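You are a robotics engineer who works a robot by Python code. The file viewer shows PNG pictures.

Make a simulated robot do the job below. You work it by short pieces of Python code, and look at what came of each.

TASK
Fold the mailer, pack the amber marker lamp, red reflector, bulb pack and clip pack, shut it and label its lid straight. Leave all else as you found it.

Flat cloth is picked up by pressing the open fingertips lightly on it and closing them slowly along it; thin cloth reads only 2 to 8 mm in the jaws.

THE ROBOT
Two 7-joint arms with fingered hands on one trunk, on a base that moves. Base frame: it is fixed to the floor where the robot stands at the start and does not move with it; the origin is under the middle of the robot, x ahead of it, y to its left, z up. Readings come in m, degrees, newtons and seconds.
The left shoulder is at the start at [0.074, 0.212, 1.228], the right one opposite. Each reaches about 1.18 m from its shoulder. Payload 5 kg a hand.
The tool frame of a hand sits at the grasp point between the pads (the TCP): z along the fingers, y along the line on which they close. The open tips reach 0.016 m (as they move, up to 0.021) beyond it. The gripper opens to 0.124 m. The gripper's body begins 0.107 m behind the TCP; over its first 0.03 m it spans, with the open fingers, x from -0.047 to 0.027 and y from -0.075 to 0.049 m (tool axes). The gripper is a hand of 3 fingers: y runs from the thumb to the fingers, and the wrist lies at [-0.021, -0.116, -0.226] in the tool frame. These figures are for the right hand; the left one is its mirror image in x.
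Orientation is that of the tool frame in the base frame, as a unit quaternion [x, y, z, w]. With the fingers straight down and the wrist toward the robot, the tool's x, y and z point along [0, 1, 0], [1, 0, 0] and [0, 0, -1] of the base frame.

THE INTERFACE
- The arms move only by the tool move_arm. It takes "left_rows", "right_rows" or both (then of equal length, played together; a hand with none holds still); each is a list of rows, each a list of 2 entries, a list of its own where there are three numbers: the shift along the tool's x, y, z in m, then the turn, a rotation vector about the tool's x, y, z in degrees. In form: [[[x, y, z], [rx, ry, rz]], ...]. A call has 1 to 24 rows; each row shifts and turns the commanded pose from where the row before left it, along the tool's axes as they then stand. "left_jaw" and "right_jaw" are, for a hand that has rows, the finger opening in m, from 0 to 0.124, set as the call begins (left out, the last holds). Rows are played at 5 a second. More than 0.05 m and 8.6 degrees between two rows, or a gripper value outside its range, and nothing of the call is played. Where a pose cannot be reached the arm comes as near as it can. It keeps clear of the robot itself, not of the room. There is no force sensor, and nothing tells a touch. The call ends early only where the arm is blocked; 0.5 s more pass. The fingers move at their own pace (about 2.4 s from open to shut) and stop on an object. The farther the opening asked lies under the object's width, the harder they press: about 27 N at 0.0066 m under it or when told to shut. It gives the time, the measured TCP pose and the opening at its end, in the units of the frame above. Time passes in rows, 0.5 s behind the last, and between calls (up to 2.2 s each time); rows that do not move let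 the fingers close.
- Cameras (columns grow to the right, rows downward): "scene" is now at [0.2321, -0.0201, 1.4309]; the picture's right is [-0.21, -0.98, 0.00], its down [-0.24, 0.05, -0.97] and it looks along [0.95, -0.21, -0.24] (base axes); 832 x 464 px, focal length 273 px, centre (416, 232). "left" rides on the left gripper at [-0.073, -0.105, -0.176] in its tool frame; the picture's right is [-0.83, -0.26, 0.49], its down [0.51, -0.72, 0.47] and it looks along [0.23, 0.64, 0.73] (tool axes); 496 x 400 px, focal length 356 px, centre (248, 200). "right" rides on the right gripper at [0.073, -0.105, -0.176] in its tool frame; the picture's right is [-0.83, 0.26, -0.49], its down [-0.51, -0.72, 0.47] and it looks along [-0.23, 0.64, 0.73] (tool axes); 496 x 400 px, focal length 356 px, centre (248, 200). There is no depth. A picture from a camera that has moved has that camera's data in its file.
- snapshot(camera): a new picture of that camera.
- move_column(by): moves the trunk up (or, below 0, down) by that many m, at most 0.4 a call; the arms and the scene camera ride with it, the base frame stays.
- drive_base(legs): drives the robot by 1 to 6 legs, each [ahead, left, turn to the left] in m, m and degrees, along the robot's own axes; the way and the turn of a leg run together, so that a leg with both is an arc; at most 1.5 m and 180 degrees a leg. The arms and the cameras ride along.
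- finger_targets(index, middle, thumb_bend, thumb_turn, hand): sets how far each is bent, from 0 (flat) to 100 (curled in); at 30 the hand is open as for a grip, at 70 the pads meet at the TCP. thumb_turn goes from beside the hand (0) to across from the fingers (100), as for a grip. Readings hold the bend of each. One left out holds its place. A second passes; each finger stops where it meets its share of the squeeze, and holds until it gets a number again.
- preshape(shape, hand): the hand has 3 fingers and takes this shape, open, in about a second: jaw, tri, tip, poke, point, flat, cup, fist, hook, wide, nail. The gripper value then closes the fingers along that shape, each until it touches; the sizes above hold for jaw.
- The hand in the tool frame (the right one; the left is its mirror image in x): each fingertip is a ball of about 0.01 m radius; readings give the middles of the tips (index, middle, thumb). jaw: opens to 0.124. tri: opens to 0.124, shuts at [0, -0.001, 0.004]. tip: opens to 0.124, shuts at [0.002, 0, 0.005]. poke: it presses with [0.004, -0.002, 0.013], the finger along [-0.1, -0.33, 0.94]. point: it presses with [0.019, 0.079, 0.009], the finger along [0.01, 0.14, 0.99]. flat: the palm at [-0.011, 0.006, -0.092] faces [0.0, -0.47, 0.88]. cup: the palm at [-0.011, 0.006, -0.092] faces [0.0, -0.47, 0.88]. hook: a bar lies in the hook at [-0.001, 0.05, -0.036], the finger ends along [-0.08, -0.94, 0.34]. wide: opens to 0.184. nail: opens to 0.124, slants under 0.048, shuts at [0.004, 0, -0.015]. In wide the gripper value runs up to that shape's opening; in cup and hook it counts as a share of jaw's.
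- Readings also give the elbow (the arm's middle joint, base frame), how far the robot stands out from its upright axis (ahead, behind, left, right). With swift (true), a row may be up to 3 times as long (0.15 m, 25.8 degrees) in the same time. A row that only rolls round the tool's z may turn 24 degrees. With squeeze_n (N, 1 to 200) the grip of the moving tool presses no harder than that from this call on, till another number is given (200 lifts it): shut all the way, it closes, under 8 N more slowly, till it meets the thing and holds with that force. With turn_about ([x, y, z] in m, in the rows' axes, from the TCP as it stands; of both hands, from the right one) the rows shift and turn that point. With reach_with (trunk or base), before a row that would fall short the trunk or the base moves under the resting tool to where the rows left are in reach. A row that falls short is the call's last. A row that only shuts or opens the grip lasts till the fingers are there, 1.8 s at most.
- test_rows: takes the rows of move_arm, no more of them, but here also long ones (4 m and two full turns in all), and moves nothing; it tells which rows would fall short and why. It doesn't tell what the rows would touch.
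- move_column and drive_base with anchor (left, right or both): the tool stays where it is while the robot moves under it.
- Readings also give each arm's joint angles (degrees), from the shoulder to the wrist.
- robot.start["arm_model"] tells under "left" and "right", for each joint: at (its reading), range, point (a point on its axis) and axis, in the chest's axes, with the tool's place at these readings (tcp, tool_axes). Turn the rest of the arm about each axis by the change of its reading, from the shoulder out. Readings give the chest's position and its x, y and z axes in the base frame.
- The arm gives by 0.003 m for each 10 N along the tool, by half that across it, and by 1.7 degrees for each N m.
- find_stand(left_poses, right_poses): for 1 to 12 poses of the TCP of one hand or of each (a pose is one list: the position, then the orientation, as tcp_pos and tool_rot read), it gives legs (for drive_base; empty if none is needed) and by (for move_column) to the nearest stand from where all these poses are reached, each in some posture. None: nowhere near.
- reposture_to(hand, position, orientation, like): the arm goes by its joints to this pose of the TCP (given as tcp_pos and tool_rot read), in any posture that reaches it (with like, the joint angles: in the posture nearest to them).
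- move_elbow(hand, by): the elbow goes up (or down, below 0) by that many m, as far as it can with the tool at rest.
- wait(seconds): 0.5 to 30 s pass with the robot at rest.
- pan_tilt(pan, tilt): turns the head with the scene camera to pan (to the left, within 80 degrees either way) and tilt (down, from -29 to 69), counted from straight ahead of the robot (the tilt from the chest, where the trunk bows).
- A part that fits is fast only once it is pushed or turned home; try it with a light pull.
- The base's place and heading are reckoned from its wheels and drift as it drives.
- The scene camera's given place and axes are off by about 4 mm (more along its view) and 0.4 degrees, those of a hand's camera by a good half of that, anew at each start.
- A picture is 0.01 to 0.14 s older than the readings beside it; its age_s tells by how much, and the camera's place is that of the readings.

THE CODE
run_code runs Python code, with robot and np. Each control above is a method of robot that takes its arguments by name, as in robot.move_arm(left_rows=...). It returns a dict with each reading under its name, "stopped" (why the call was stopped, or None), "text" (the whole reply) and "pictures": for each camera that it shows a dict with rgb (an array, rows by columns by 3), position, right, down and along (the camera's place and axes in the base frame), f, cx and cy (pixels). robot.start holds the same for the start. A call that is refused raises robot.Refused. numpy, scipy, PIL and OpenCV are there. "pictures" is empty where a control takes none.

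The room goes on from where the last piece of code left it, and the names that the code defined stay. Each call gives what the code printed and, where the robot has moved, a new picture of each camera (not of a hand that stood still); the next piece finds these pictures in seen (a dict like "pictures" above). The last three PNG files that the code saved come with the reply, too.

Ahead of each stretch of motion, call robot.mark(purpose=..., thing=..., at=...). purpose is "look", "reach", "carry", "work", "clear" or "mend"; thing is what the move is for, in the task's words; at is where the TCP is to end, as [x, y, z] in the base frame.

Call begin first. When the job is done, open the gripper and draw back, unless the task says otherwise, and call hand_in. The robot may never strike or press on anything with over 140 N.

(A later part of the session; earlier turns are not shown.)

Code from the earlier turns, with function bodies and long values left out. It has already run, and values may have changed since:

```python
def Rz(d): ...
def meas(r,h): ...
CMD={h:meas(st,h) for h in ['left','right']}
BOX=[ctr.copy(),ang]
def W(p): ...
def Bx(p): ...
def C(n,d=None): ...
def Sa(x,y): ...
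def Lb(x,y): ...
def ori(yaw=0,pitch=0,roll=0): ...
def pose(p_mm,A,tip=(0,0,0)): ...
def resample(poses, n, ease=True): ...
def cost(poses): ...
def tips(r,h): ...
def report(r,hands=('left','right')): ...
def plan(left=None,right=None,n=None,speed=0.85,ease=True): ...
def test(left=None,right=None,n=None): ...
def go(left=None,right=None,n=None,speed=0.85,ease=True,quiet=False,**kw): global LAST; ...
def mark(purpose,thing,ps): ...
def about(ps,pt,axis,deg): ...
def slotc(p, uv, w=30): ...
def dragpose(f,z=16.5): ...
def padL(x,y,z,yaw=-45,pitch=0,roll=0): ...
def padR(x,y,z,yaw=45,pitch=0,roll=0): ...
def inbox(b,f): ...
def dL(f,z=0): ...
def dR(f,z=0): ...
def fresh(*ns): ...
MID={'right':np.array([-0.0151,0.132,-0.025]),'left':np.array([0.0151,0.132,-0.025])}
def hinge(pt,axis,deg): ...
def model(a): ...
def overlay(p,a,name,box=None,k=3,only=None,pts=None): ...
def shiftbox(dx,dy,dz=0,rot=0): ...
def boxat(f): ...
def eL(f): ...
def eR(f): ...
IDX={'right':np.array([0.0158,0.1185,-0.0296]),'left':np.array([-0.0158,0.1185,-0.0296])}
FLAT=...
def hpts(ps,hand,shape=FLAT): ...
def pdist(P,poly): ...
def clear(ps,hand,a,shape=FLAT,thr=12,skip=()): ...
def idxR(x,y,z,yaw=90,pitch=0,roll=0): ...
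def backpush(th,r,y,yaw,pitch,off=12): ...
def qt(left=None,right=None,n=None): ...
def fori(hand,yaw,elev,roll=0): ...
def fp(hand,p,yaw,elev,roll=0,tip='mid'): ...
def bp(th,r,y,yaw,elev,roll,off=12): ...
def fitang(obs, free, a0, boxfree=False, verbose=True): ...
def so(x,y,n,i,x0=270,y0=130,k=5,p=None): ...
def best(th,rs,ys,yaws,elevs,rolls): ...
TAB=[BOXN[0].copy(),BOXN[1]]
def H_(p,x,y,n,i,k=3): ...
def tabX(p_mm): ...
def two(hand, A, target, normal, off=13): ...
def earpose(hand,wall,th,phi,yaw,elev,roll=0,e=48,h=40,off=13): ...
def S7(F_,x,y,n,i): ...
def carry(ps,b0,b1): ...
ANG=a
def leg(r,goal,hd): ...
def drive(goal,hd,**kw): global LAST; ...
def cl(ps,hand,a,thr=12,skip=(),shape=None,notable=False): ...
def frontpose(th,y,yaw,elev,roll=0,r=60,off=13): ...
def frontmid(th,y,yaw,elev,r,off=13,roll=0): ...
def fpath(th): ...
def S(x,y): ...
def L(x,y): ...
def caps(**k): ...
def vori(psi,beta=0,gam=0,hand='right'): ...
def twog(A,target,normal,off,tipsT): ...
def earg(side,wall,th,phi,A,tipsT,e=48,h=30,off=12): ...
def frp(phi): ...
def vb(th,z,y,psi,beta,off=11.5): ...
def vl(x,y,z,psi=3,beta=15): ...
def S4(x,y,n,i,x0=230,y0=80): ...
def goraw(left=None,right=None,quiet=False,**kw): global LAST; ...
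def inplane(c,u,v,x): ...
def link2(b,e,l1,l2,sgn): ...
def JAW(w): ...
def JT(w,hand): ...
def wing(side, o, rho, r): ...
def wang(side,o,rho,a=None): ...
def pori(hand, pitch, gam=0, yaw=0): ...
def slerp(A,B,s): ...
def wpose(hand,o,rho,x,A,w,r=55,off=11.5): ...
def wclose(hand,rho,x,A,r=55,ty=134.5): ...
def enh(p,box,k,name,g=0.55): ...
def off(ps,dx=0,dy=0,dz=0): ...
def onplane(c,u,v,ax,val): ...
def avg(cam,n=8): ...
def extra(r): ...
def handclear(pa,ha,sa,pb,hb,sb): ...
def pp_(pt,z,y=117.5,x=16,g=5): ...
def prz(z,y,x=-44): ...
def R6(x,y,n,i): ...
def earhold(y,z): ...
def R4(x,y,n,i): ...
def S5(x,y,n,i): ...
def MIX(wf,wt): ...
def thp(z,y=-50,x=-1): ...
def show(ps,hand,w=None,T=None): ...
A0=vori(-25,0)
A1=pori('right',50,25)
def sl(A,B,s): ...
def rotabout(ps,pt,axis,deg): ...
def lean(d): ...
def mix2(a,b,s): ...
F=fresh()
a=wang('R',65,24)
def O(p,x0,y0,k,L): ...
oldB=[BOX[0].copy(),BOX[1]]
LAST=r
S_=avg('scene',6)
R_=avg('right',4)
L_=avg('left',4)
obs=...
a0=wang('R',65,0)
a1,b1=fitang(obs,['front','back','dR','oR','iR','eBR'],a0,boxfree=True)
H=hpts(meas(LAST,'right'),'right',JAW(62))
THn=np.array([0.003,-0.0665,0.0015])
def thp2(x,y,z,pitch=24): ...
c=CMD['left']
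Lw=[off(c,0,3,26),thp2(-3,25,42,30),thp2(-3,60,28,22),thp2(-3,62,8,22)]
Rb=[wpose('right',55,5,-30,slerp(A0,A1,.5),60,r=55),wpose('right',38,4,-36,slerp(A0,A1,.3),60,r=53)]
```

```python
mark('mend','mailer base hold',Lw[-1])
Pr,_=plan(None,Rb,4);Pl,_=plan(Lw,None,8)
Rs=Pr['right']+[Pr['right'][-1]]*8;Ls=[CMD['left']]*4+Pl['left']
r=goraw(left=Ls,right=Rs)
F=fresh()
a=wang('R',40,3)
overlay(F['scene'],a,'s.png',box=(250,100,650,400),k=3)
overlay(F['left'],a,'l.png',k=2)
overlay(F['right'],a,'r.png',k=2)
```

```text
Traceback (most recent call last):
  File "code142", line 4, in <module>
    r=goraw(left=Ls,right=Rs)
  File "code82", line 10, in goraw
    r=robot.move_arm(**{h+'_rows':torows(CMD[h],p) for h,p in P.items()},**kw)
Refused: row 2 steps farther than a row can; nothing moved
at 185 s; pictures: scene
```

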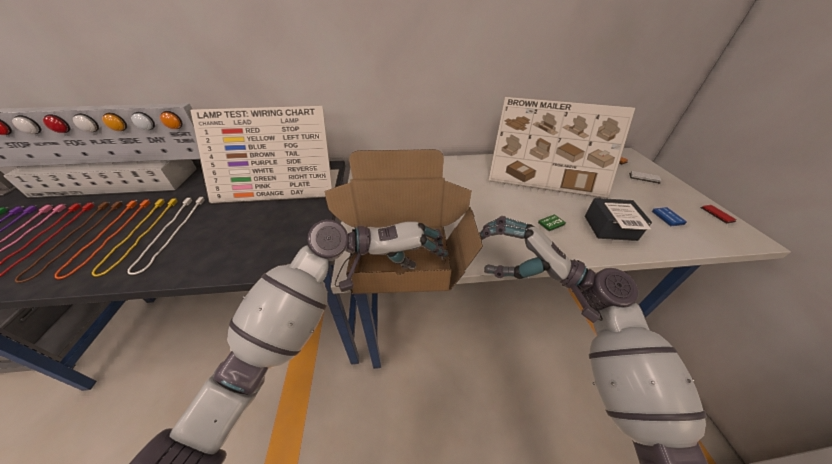

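```python
Pr,_=plan(None,Rb,6);Pl,_=plan(Lw,None,8)
Rs=Pr['right']+[Pr['right'][-1]]*7;Ls=[CMD['left']]*5+Pl['left']
r=goraw(left=Ls,right=Rs)
F=fresh()
a=wang('R',40,3)
overlay(F['scene'],a,'s.png',box=(250,100,650,400),k=3)
overlay(F['left'],a,'l.png',k=2)
overlay(F['right'],a,'r.png',k=2)
```

```text
t 187.6 stopped None
left tcp [-6.5  2.3 36.6] err [-0.2  1.7  3.1] [0.6 0.1 0. ] w 0.0573 fingers [66.0, 69.0, 38.0, 100.0]
   tips [[-13.4, -9.4, 30.4], [9.3, -8.3, 39.9], [3.4, 57.9, 15.9]] tool [[-0.0093, 0.0086, 0.0079], [0.015, 0.0111, 0.0049], [0.01, -0.0593, 0.0017]]
   q [55.8, 30.8, -27.3, 105.3, 79.6, -65.6, -56.1] elb [0.3901, 0.777, 0.8696]
right tcp [ -68.5 -232.2   55.3] err [-0.9  3.8  1.6] [-0.1 -0.  -0.1] w 0.0598 jaw [51.0, 51.0, 50.0, 100.0]
   tips [[-38.1, -231.8, 81.6], [-26.5, -239.1, 60.3], [-102.2, -221.8, 33.9]] tool [[0.0091, 0.0388, 0.005], [-0.0162, 0.0392, 0.0057], [-0.0001, -0.0412, 0.0032]]
   q [21.2, 23.1, 5.0, 107.5, 114.3, -39.3, -24.3] elb [0.2121, -0.0843, 0.7874]
at 188 s; pictures: scene, right, left, s.png, l.png, r.png
```

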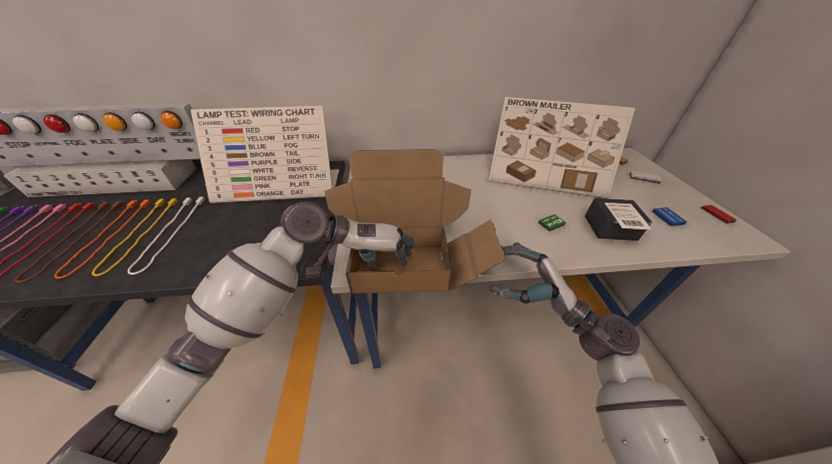

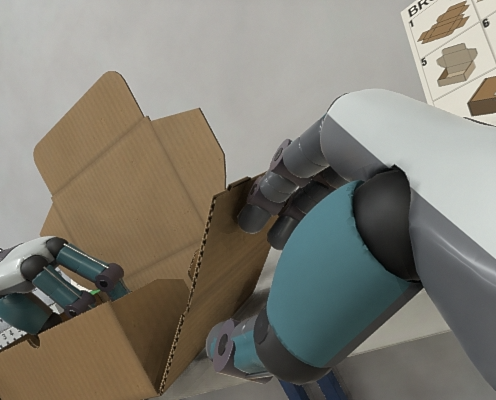

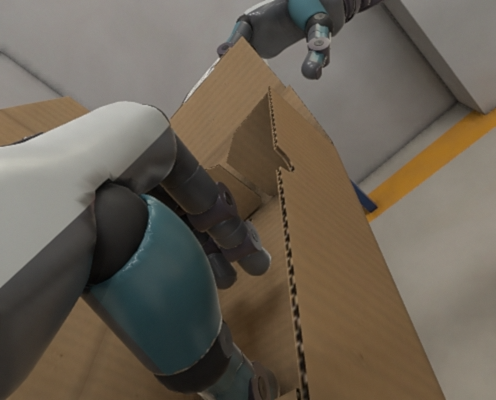

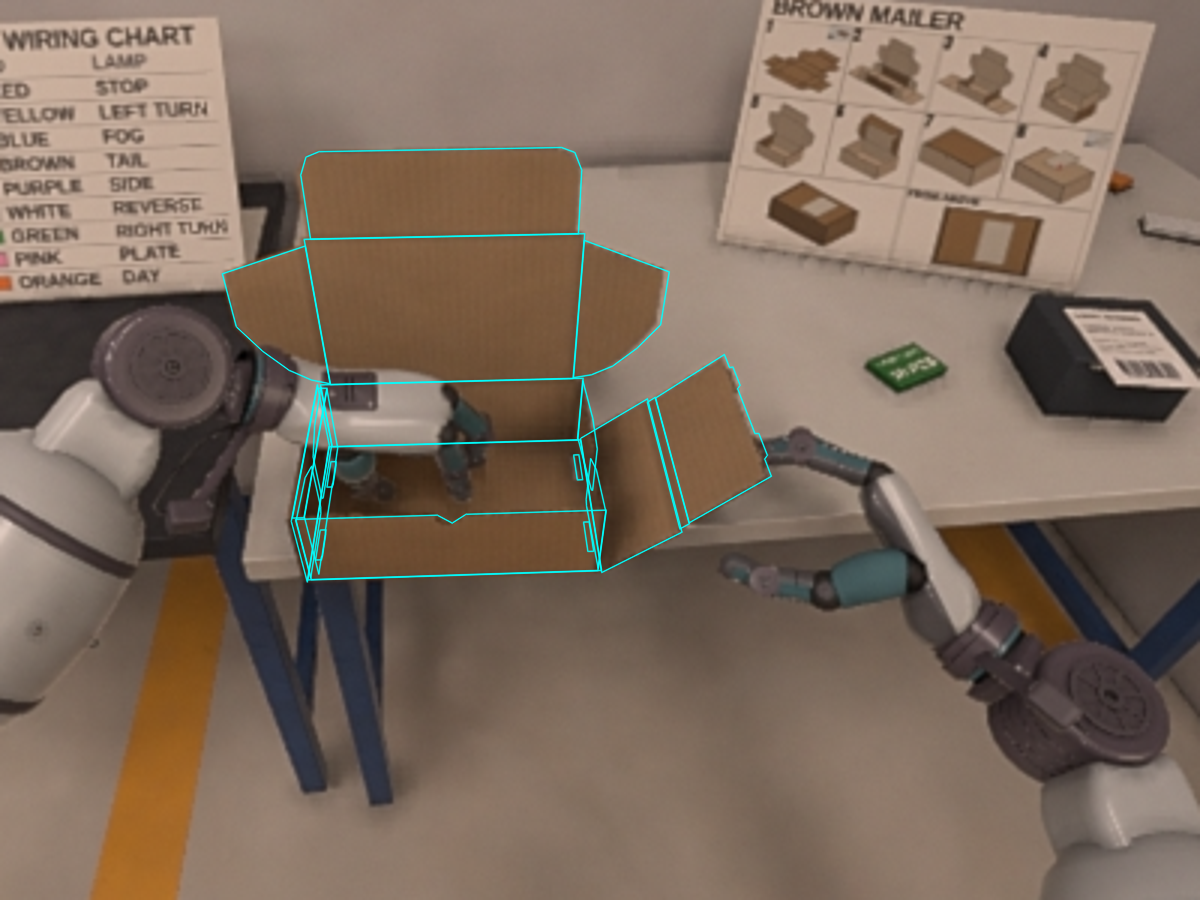

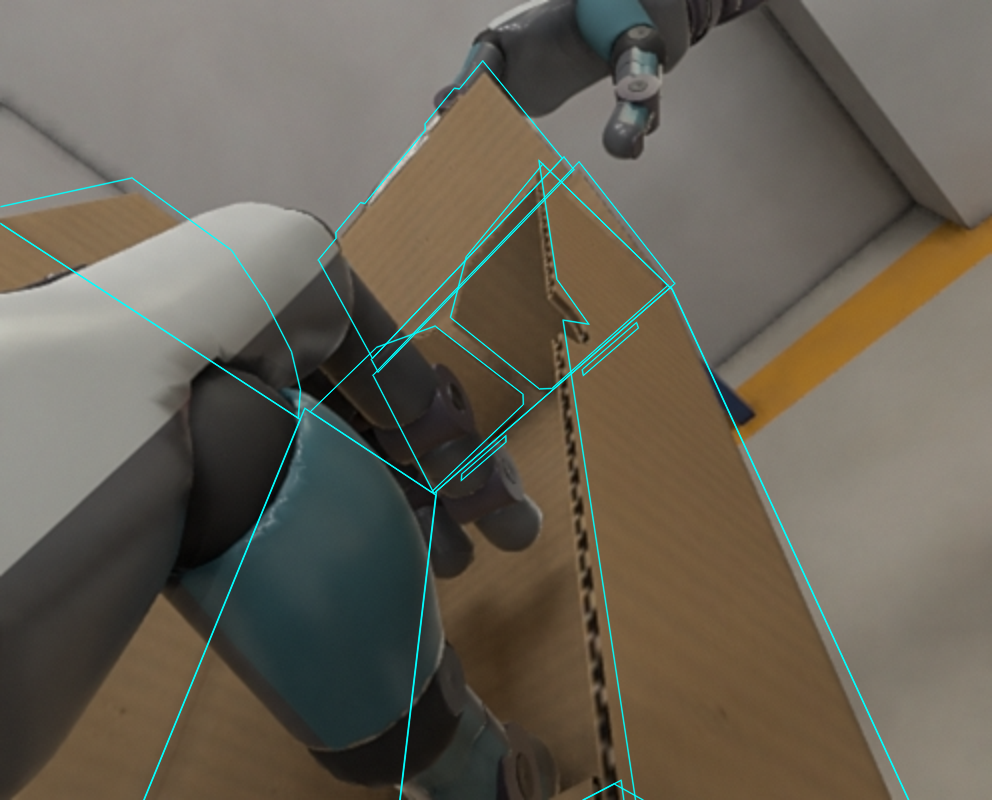

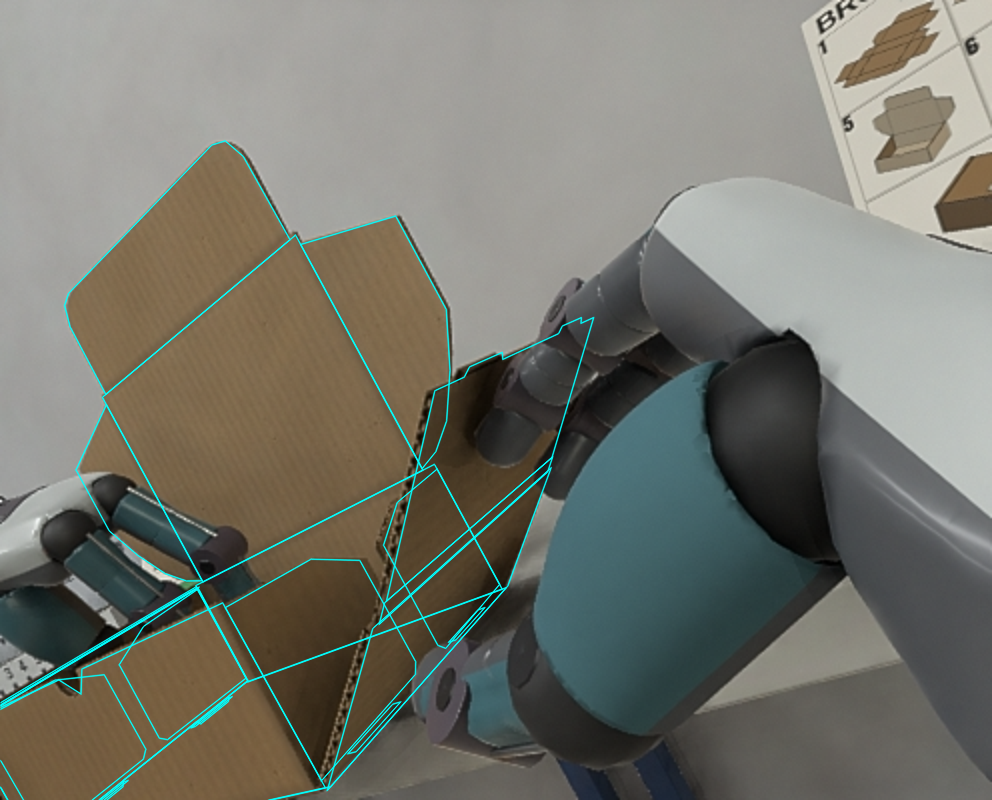

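```python
keys2=[(50,12,-31,slerp(A0,A1,.44)),(65,21,-21,slerp(A0,A1,.62)),(78,28,-14,slerp(A0,A1,.8)),(90,35,-10,A1),(90,55,-6,pori('right',38,20))]
K2=[off(wpose('right',o,rho,x,A,60),0,-2,0) for o,rho,x,A in keys2]
mark('work','mailer right side wall',K2[-1])
Pr,n=plan(None,K2,14)
pl=off(CMD['left'],0,0,-2)
r=goraw(left=[pl]*14,right=Pr['right'])
F=fresh()
a=wang('R',90,55);a['eFR']=90;a['eBR']=90
overlay(F['scene'],a,'s.png',box=(250,100,650,400),k=3)
overlay(F['left'],a,'l.png',k=2)
overlay(F['right'],a,'r.png',k=2)
```

```text
t 190.9 stopped None
left tcp [-6.4  0.9 35.4] err [-0.1  0.3  3.9] [ 1.1  0.  -0. ] w 0.0566 fingers [66.0, 69.0, 38.0, 100.0]
   tips [[-13.3, -10.7, 29.1], [9.4, -9.7, 38.6], [3.4, 56.7, 15.1]] tool [[-0.0093, 0.0086, 0.0079], [0.015, 0.0111, 0.0049], [0.01, -0.0593, 0.0017]]
   q [55.9, 30.9, -27.5, 105.4, 79.1, -65.7, -55.8] elb [0.3901, 0.777, 0.8696]
right tcp [  -2.4 -113.7  107.5] err [0.5 3.4 0.7] [ 0.1 -0.  -0.1] w 0.0601 jaw [50.0, 51.0, 50.0, 100.0]
   tips [[-9.1, -77.8, 125.7], [14.7, -82.9, 131.8], [-1.2, -144.4, 79.8]] tool [[0.0089, 0.0395, 0.005], [-0.0162, 0.0392, 0.0057], [-0.0001, -0.0412, 0.0032]]
   q [51.2, 27.6, -13.5, 103.9, 95.3, -67.2, -68.1] elb [0.4315, -0.0906, 0.8488]
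at 191 s; pictures: scene, right, s.png, l.png, r.png
```

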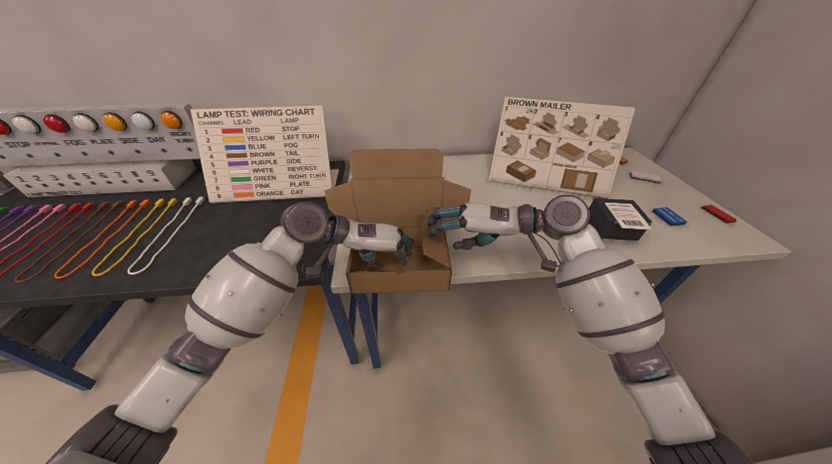

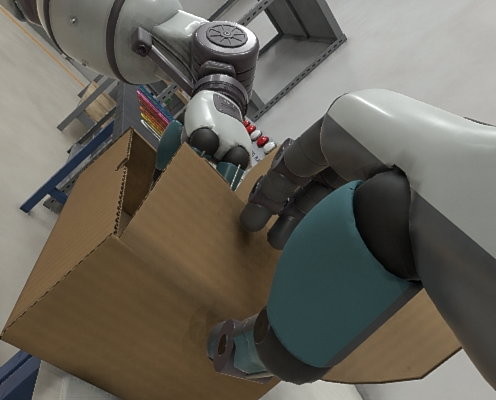

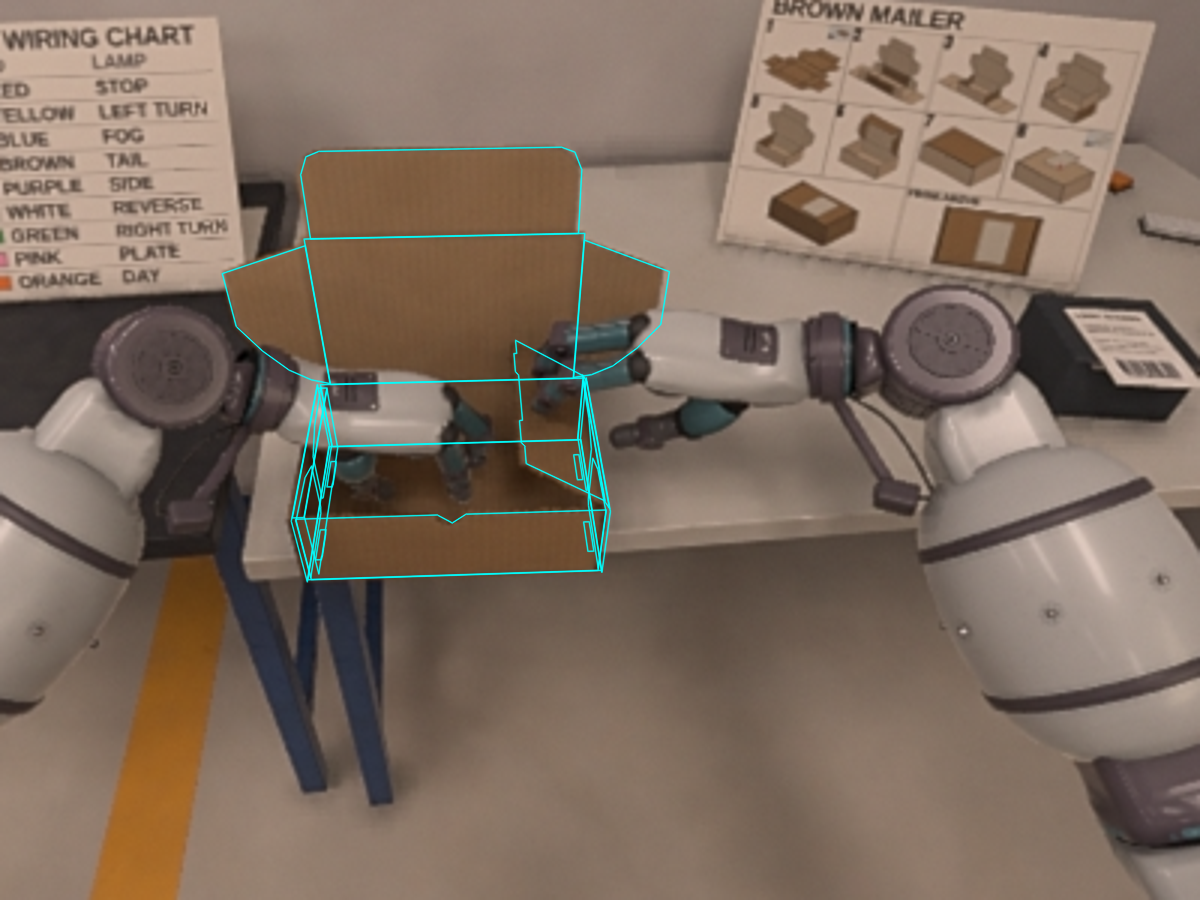

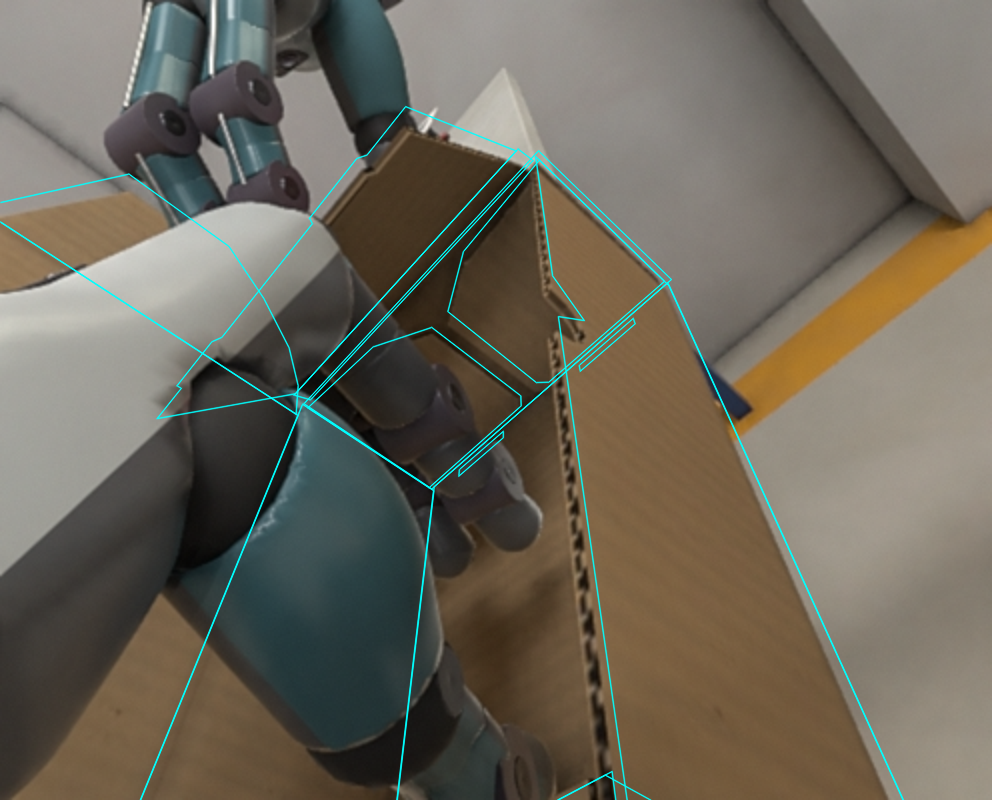

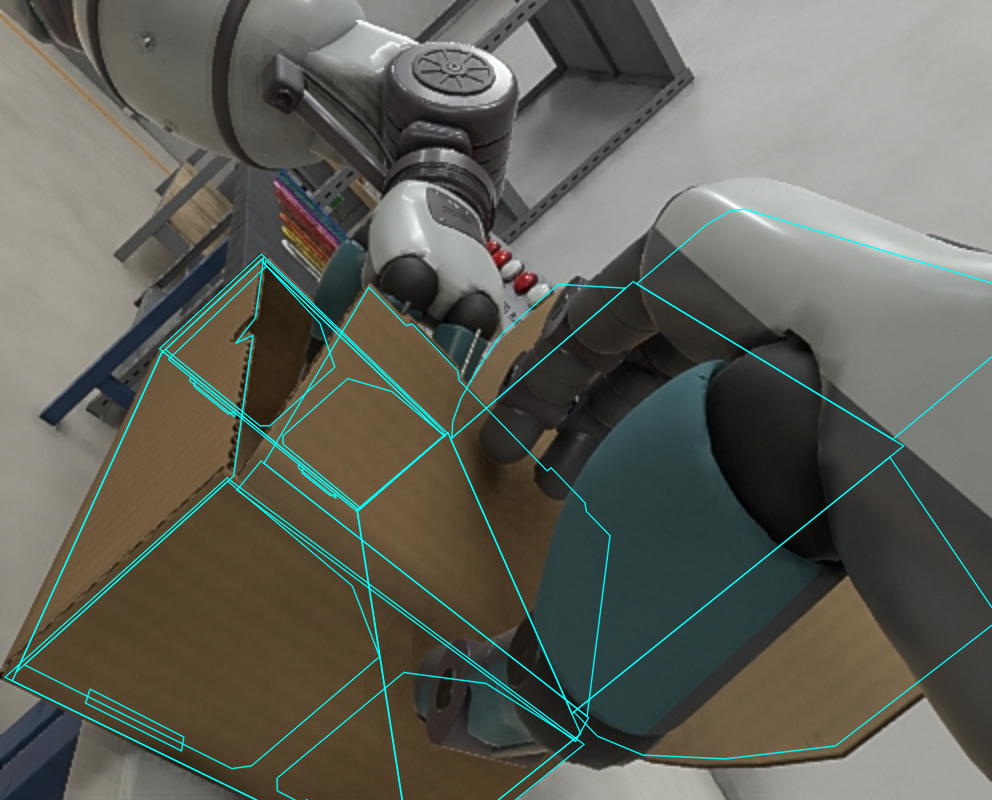

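```python
ANG.update(eFR=90,eBR=90)
print('table edge X at Y=-117,0,117:',[round(float(-41-0*y-(tabX([0,y,0])[0]-19)),1) for y in (-117,0,117)], tabX([0,-117,0]).round(1),tabX([0,0,0]).round(1), 'old',(Rz(-TAB[1])@(oldB[0]-TAB[0])*1000).round(1))
aC=wang('R',90,180)
for gam in (10,0,-6):
  for x in (-4,4):
    Ap=pori('right',3,gam)
    w,pp=wclose('right',180,x,Ap)
    out=[]
    for px in (-40,-48,-56):
        pl=fp('left',[px,-117,75],-38,-32,-25)
        out.append((px,handclear(pl,'left',FLAT,pp,'right',JAW(13))[0]))
    print(gam,x,w,show(pp,'right',13),out,qt(right=[pp])[1][:60])
pl=fp('left',[-48,-117,60],-38,-32,-25)
print(cl(pl,'left',aC,thr=20),qt(left=[pl]),show(pl,'left',T=[IDX['left'],MID['left']]))
```

```text
table edge X at Y=-117,0,117: [-34.7, -41.3, -47.9] [ 12.7 -89.6   0. ] [19.3 27.2  0. ] old [8.  5.1 0. ]
10 -4 12.0 [[-16.0, -101.0, 20.0], [8.0, -101.0, 24.0], [-8.0, -135.0, 21.0]] [(-40, (4, 'mid', 'palmB')), (-48, (10, 'mid', 'palmB')), (-56, (16, 'mid', 'palmB'))] ok
10 4 12.0 [[-8.0, -101.0, 20.0], [16.0, -101.0, 24.0], [-0.0, -135.0, 21.0]] [(-40, (10, 'mid', 'palmB')), (-48, (16, 'mid', 'palmB')), (-56, (22, 'mid', 'palmB'))] ok
0 -4 12.0 [[-16.0, -101.0, 22.0], [8.0, -101.0, 22.0], [-8.0, -135.0, 21.0]] [(-40, (17, 'mid', 'palmB')), (-48, (24, 'mid', 'palmB')), (-56, (29, 'mid', 'palmB'))] ok
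0 4 12.0 [[-8.0, -101.0, 22.0], [16.0, -101.0, 22.0], [0.0, -135.0, 21.0]] [(-40, (24, 'mid', 'palmB')), (-48, (29, 'mid', 'palmB')), (-56, (36, 'mid', 'palmB'))] ok
-6 -4 12.0 [[-16.0, -101.0, 23.0], [8.0, -101.0, 21.0], [-7.0, -135.0, 22.0]] [(-40, (25, 'mid', 'idx1')), (-48, (29, 'mid', 'idx1')), (-56, (35, 'mid', 'idx1'))] ok
-6 4 12.0 [[-8.0, -101.0, 23.0], [16.0, -101.0, 21.0], [1.0, -135.0, 22.0]] [(-40, (29, 'mid', 'idx1')), (-48, (35, 'mid', 'idx1')), (-56, (41, 'mid', 'idx1'))] ok
[(-10, 'mid', 'iR'), (-8, 'mid', 'eFR'), (-6, 'mid', 'front'), (-5, 'mid', 'oR'), (-1, 'idx', 'oR'), (-1, 'mid', 'sR')] (12, 'ok') [[-71.0, -136.0, 77.0], [-48.0, -117.0, 60.0]]
at 191 s; pictures: scene
```

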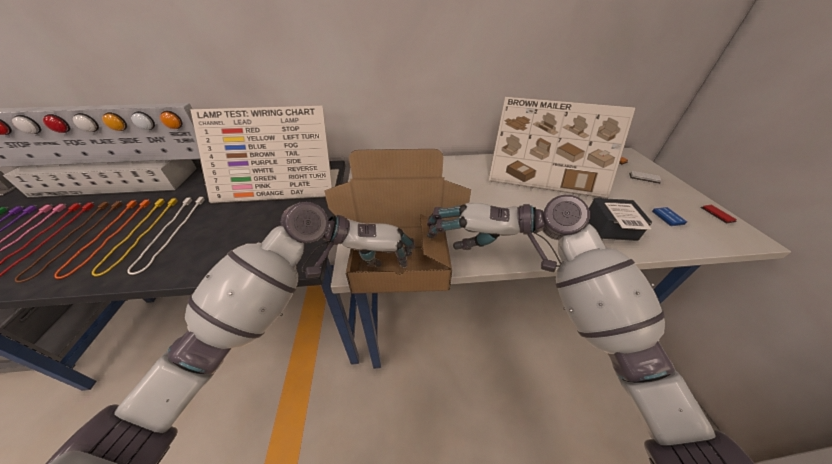

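```python
K3=[off(wpose('right',90,rho,x,A,60),0,-3,0) for rho,x,A in ((65,-5,pori('right',32,16)),(75,-4,pori('right',26,13)),(85,-4,pori('right',21,10)),(95,-3,pori('right',16,7)),(103,-3,pori('right',13,5)),(110,-2,pori('right',11,3)))]
for p in K3: print(show(p,'right',60))
K4=[]
for rho,pi in ((120,9),(130,8),(140,7),(150,6),(160,5),(170,4),(180,3)):
    w,p=wclose('right',rho,-2,pori('right',pi,0));K4.append(off(p,0,-3,0));print(rho,w,show(p,'right',max(w,0)),cl(p,'right',wang('R',90,rho),shape=JAW(max(w,0)),thr=5))
c=CMD['left']
hov=fp('left',[-75,-85,175],-38,-25,-25)
Lx=[off(c,0,4,35),off(c,-10,20,95),hov]
P_,n=plan(Lx,None)
for p in P_['left']: print((Bx(p[0])*1000).round(),cl(p,'left',wang('R',90,80),shape=MIX(10,100),thr=22)[:3],handclear(p,'left',MIX(10,100),K3[2],'right',JAW(60))[0])
for w in (40,80,124): print(cl(hov,'left',wang('R',90,180),shape=JAW(w),thr=30)[:2])
print(cl(hov,'left',wang('R',90,180),thr=30),handclear(hov,'left',FLAT,K4[-1],'right',JAW(13))[0],qt(left=Lx),qt(right=K3+K4))
```

```text
[[-10.0, -75.0, 118.0], [13.0, -79.0, 124.0], [-2.0, -146.0, 79.0]]
[[-11.0, -69.0, 110.0], [13.0, -72.0, 115.0], [-3.0, -143.0, 77.0]]
[[-12.0, -65.0, 100.0], [12.0, -66.0, 104.0], [-4.0, -141.0, 74.0]]
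[[-12.0, -62.0, 90.0], [12.0, -63.0, 93.0], [-4.0, -141.0, 70.0]]
[[-13.0, -61.0, 81.0], [11.0, -62.0, 83.0], [-5.0, -141.0, 65.0]]
[[-13.0, -62.0, 74.0], [11.0, -62.0, 75.0], [-5.0, -142.0, 60.0]]
120 53.0 [[-14.0, -61.0, 64.0], [10.0, -61.0, 64.0], [-6.0, -134.0, 54.0]] [(1, 'idx2', 'iR'), (1, 'mid2', 'iR'), (1, 'th2', 'oR'), (4, 'th2', 'eFR')]
130 50.0 [[-14.0, -64.0, 54.0], [10.0, -64.0, 54.0], [-6.0, -135.0, 46.0]] [(2, 'idx2', 'iR'), (2, 'mid2', 'iR'), (2, 'th2', 'oR'), (5, 'th2', 'eFR')]
140 44.0 [[-14.0, -69.0, 45.0], [10.0, -69.0, 45.0], [-6.0, -134.0, 39.0]] [(1, 'th2', 'oR'), (2, 'idx2', 'iR'), (2, 'mid2', 'iR'), (4, 'th2', 'eFR')]
150 38.0 [[-14.0, -76.0, 37.0], [10.0, -76.0, 37.0], [-6.0, -135.0, 33.0]] [(1, 'idx2', 'iR'), (1, 'mid2', 'iR'), (2, 'th2', 'oR'), (5, 'th2', 'eFR')]
160 30.0 [[-14.0, -84.0, 31.0], [10.0, -84.0, 31.0], [-6.0, -134.0, 28.0]] [(1, 'idx2', 'iR'), (1, 'mid2', 'iR'), (1, 'th2', 'oR'), (4, 'th2', 'eFR')]
170 21.0 [[-14.0, -92.0, 26.0], [10.0, -92.0, 26.0], [-6.0, -134.0, 24.0]] [(1, 'th2', 'oR'), (2, 'idx2', 'iR'), (2, 'mid2', 'iR'), (4, 'th2', 'eFR')]
180 12.0 [[-14.0, -101.0, 22.0], [10.0, -101.0, 22.0], [-6.0, -135.0, 21.0]] [(2, 'idx2', 'iR'), (2, 'mid2', 'iR'), (2, 'th2', 'oR'), (5, 'th2', 'eFR')]
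[-6.  3. 56.] [(4, 'idx0', 'iR'), (4, 'idx1', 'iR'), (6, 'mid1', 'iR')] (14, 'mid0', 'mid1')
[-11.  13.  97.] [] (13, 'mid0', 'mid0')
[-21.  19. 127.] [] (28, 'mid1', 'mid0')
[-41.  12. 130.] [] (28, 'mid1', 'idx0')
[-60.   5. 133.] [(20, 'th2', 'front')] (27, 'mid1', 'idx0')
[-80.  -3. 137.] [] (30, 'mid1', 'idx0')
[-100.  -10.  140.] [] (38, 'mid0', 'idx0')
[-119.  -17.  143.] [] (46, 'mid0', 'idx0')
[-139.  -24.  146.] [] (56, 'mid0', 'idx0')
[-158.  -31.  149.] [] (68, 'mid0', 'idx0')
[-178.  -38.  152.] [] (82, 'mid0', 'idx0')
[-195.  -44.  154.] [] (94, 'mid0', 'idx0')
[-203.  -47.  156.] [] (101, 'mid0', 'idx0')
[]
[]
[]
[] (57, 'mid', 'palmB') (13, 'ok') (8, 'ok')
at 191 s; pictures: scene
```

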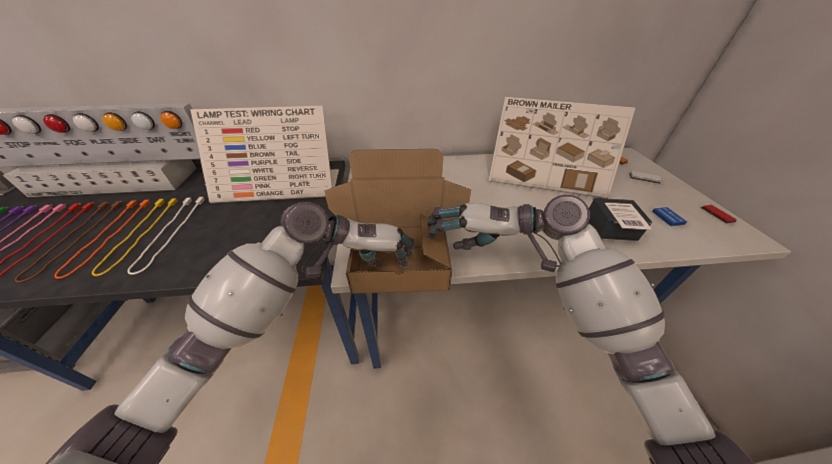

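```python
hov=fp('left',[-62,-92,150],-38,-28,-25)
Lx=[off(c,0,14,35),off(c,-12,32,102),hov]
Pl,n=plan(Lx,None,15)
Ls=[c]*2+Pl['left']
Rk=[mix2(CMD['right'],K3[0],0.5),K3[0],mix2(K3[0],K3[1],0.3),mix2(K3[0],K3[1],0.5),mix2(K3[0],K3[1],0.75),K3[1],mix2(K3[1],K3[2],.5),K3[2],mix2(K3[2],K3[3],.5),K3[3],K3[4],K3[5]]
Rs=Rk+[Rk[-1]]*(len(Ls)-len(Rk))
rh=[60,65,68,70,72,75,80,85,90,95,103,110]+[110]*9
worst=[]
for pl,pr,q in zip(Ls,Rs,rh):
    cc=cl(pl,'left',wang('R',90,q),shape=MIX(10,100),thr=14,skip=('base',),notable=True)[:2];hc=handclear(pl,'left',MIX(10,100),pr,'right',JAW(60))[0][0]
    worst.append((cc,hc))
print(worst, cl(hov,'left',wang('R',90,110),thr=30),handclear(hov,'left',FLAT,K3[-1],'right',JAW(60))[0])
if all(h>10 and (not cc or cc[0][0]>6) for cc,h in worst):
    mark('work','mailer right inner wall',K3[-1])
    r=goraw(left=Ls,right=Rs)
    F=fresh()
    a=wang('R',90,110)
    overlay(F['scene'],a,'s.png',box=(250,100,650,400),k=3)
    overlay(F['left'],a,'l.png',k=2)
    overlay(F['right'],a,'r.png',k=2)
```

```text
[([], 37), ([], 32), ([(12, 'th0', 'iL'), (12, 'th0', 'sL')], 30), ([], 39), ([], 43), ([], 43), ([], 38), ([], 32), ([], 31), ([], 35), ([], 39), ([], 48), ([], 55), ([], 64), ([], 74), ([], 84), ([], 89)] [] (16, 'mid', 'palmB')
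t 195.1 stopped None
left tcp [-190.2  -52.7  137.6] err [0.9 1.  0.2] [-0.   0.2 -0.2] w 0.0541 fingers [66.0, 69.0, 38.0, 100.0]
   tips [[-187.7, -66.8, 133.4], [-175.2, -46.6, 127.1], [-238.2, -18.2, 135.2]] tool [[-0.0093, 0.0086, 0.0079], [0.015, 0.0111, 0.0049], [0.0107, -0.0582, 0.0007]]
   q [55.9, 24.2, -30.4, 137.3, 45.3, -98.5, 45.2] elb [0.4046, 0.7252, 0.8493]
right tcp [ -4.8 -99.5  72.4] err [0.  2.4 1.4] [-0.2 -0.5 -0. ] w 0.0603 jaw [51.0, 51.0, 50.0, 100.0]
   tips [[-12.7, -59.2, 75.6], [11.1, -59.4, 76.4], [-4.5, -139.3, 61.3]] tool [[0.0081, 0.0402, 0.0042], [-0.0157, 0.0401, 0.0048], [-0.0001, -0.0412, 0.0032]]
   q [67.7, 29.1, -31.0, 97.8, 83.6, -84.2, -51.3] elb [0.5252, -0.0838, 0.9194]
at 195 s; pictures: scene, right, left, s.png, l.png, r.png
```

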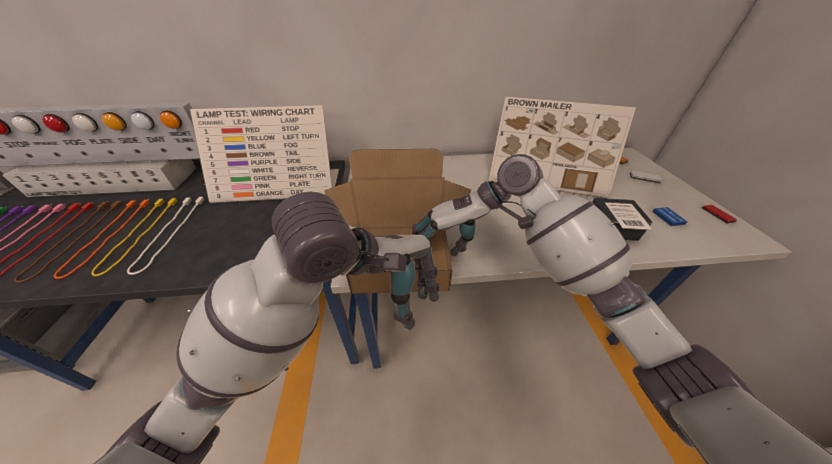

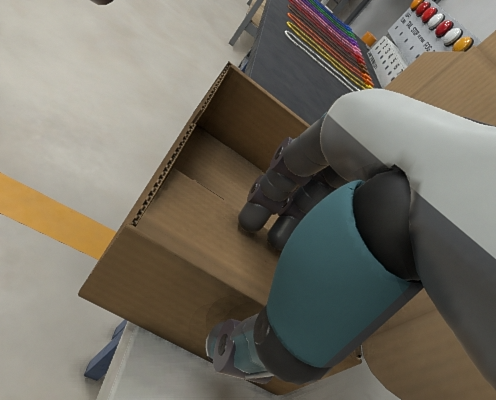

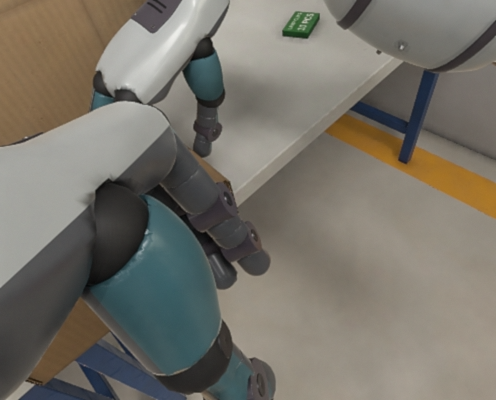

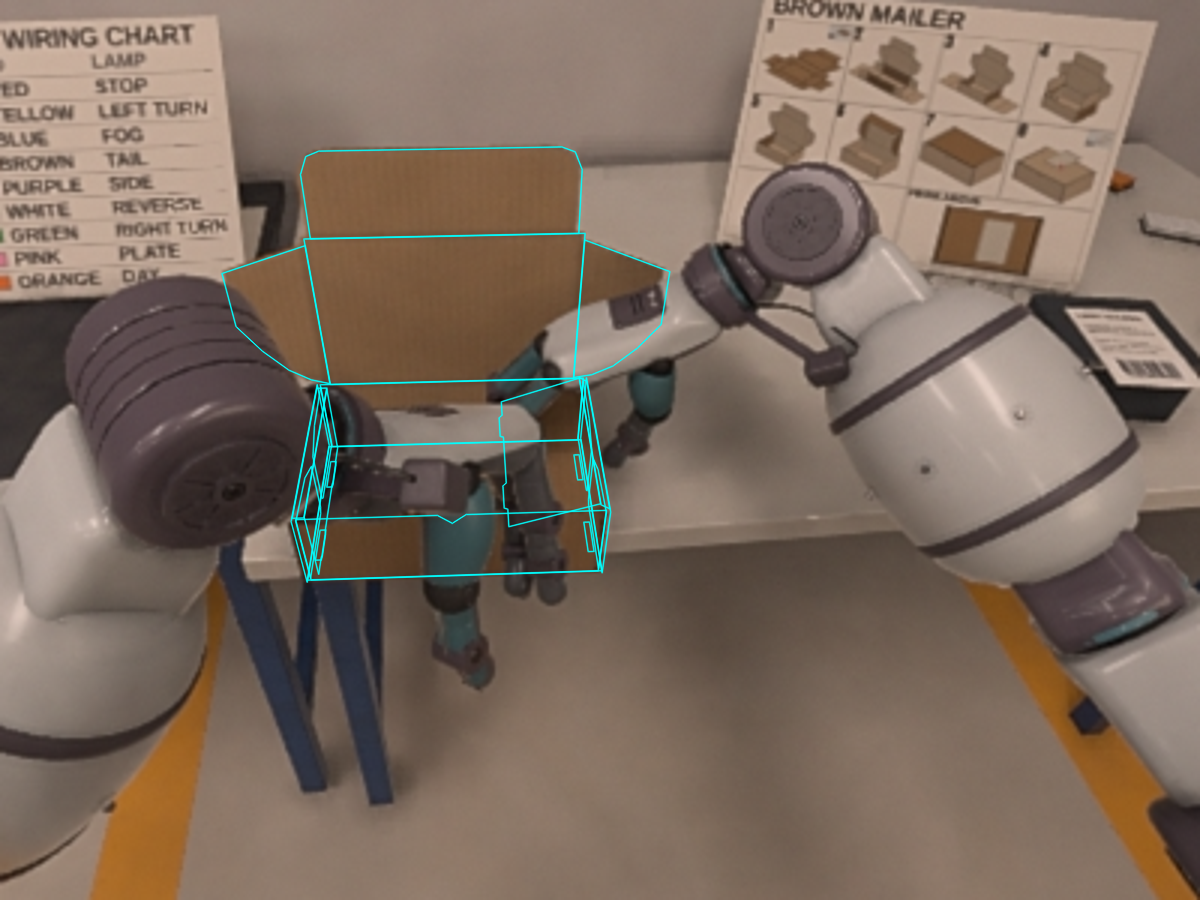

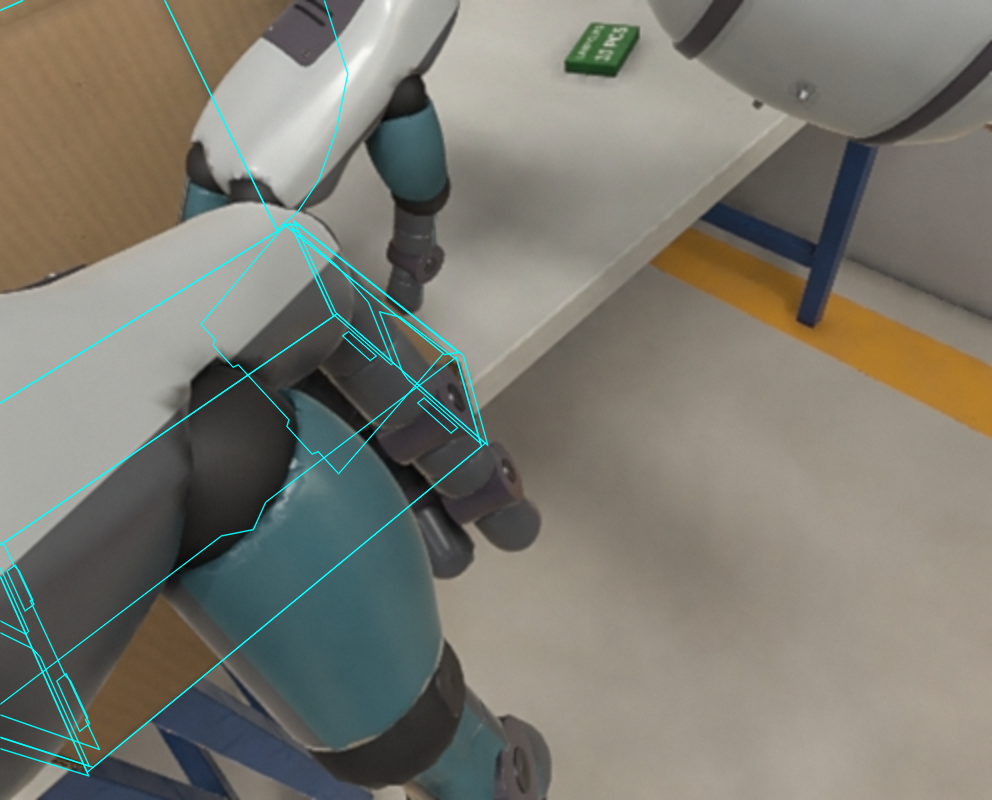

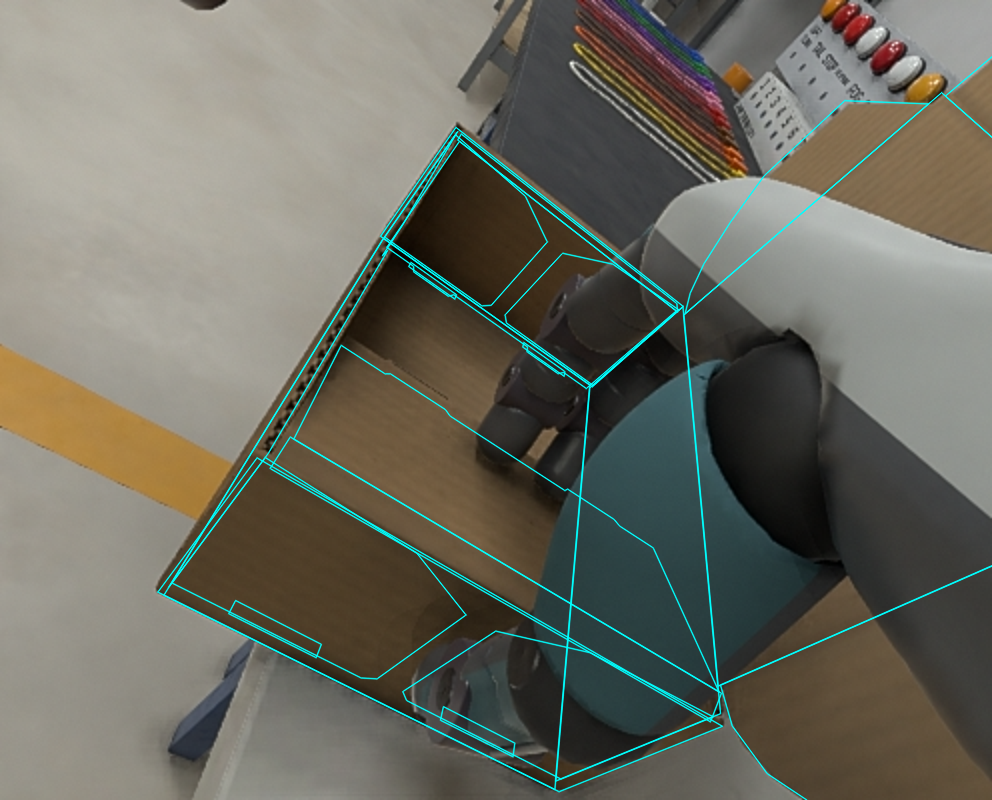

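```python
mark('work','mailer right inner wall',K4[-1])
r=goraw(right=K4[:3],right_jaw=0.044)
r=goraw(right=K4[3:]+[K4[-1]]*2,right_jaw=0.0)
F=fresh()
a=wang('R',90,180)
overlay(F['scene'],a,'s.png',box=(250,100,650,400),k=3)
overlay(F['right'],a,'r.png',k=2)
```

```text
t 196.2 stopped None
left tcp [-190.4  -52.6  137.6] err [0.7 1.1 0.2] [-0.   0.2 -0.2] w 0.0541 fingers [66.0, 69.0, 38.0, 100.0]
   tips [[-187.9, -66.7, 133.4], [-175.4, -46.4, 127.1], [-238.4, -18.1, 135.2]] tool [[-0.0093, 0.0086, 0.0079], [0.015, 0.0111, 0.0049], [0.0107, -0.0582, 0.0007]]
   q [56.0, 24.2, -30.4, 137.3, 45.3, -98.5, 45.2] elb [0.4018, 0.7238, 0.8508]
right tcp [  -4.9 -102.    46. ] err [0.8 2.6 0.3] [-0.1 -0.2 -0.1] w 0.0489 jaw [55.0, 54.0, 55.0, 100.0]
   tips [[-13.8, -68.4, 44.2], [10.7, -67.1, 45.9], [-4.9, -134.8, 39.3]] tool [[0.0088, 0.0332, 0.0059], [-0.0157, 0.0346, 0.0045], [0.0001, -0.0333, 0.0026]]
   q [68.9, 28.5, -33.8, 95.1, 82.2, -86.6, -50.6] elb [0.5333, -0.0821, 0.9251]
t 198.6 stopped None
left tcp [-190.4  -52.8  137.6] err [0.6 0.9 0.2] [-0.   0.2 -0.2] w 0.0541 fingers [66.0, 69.0, 38.0, 100.0]
   tips [[-188.0, -66.9, 133.4], [-175.4, -46.6, 127.1], [-238.4, -18.3, 135.2]] tool [[-0.0093, 0.0086, 0.0079], [0.015, 0.0111, 0.0049], [0.0107, -0.0582, 0.0007]]
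   q [56.0, 24.2, -30.4, 137.3, 45.3, -98.5, 45.2] elb [0.4018, 0.7238, 0.8508]
right tcp [  -7.6 -117.8   26.2] err [-1.9  2.9  0.6] [ 0.2 -0.  -0.2] w 0.0248 jaw [63.0, 63.0, 62.0, 100.0]
   tips [[-15.7, -97.2, 23.8], [7.8, -96.8, 22.2], [-7.6, -138.0, 21.8]] tool [[0.008, 0.0205, 0.0034], [-0.0155, 0.0207, 0.005], [0.0001, -0.0204, 0.0034]]
   q [69.0, 29.6, -35.4, 94.8, 79.8, -87.5, -50.9] elb [0.5292, -0.0869, 0.9237]
at 199 s; pictures: scene, right, s.png, r.png
```

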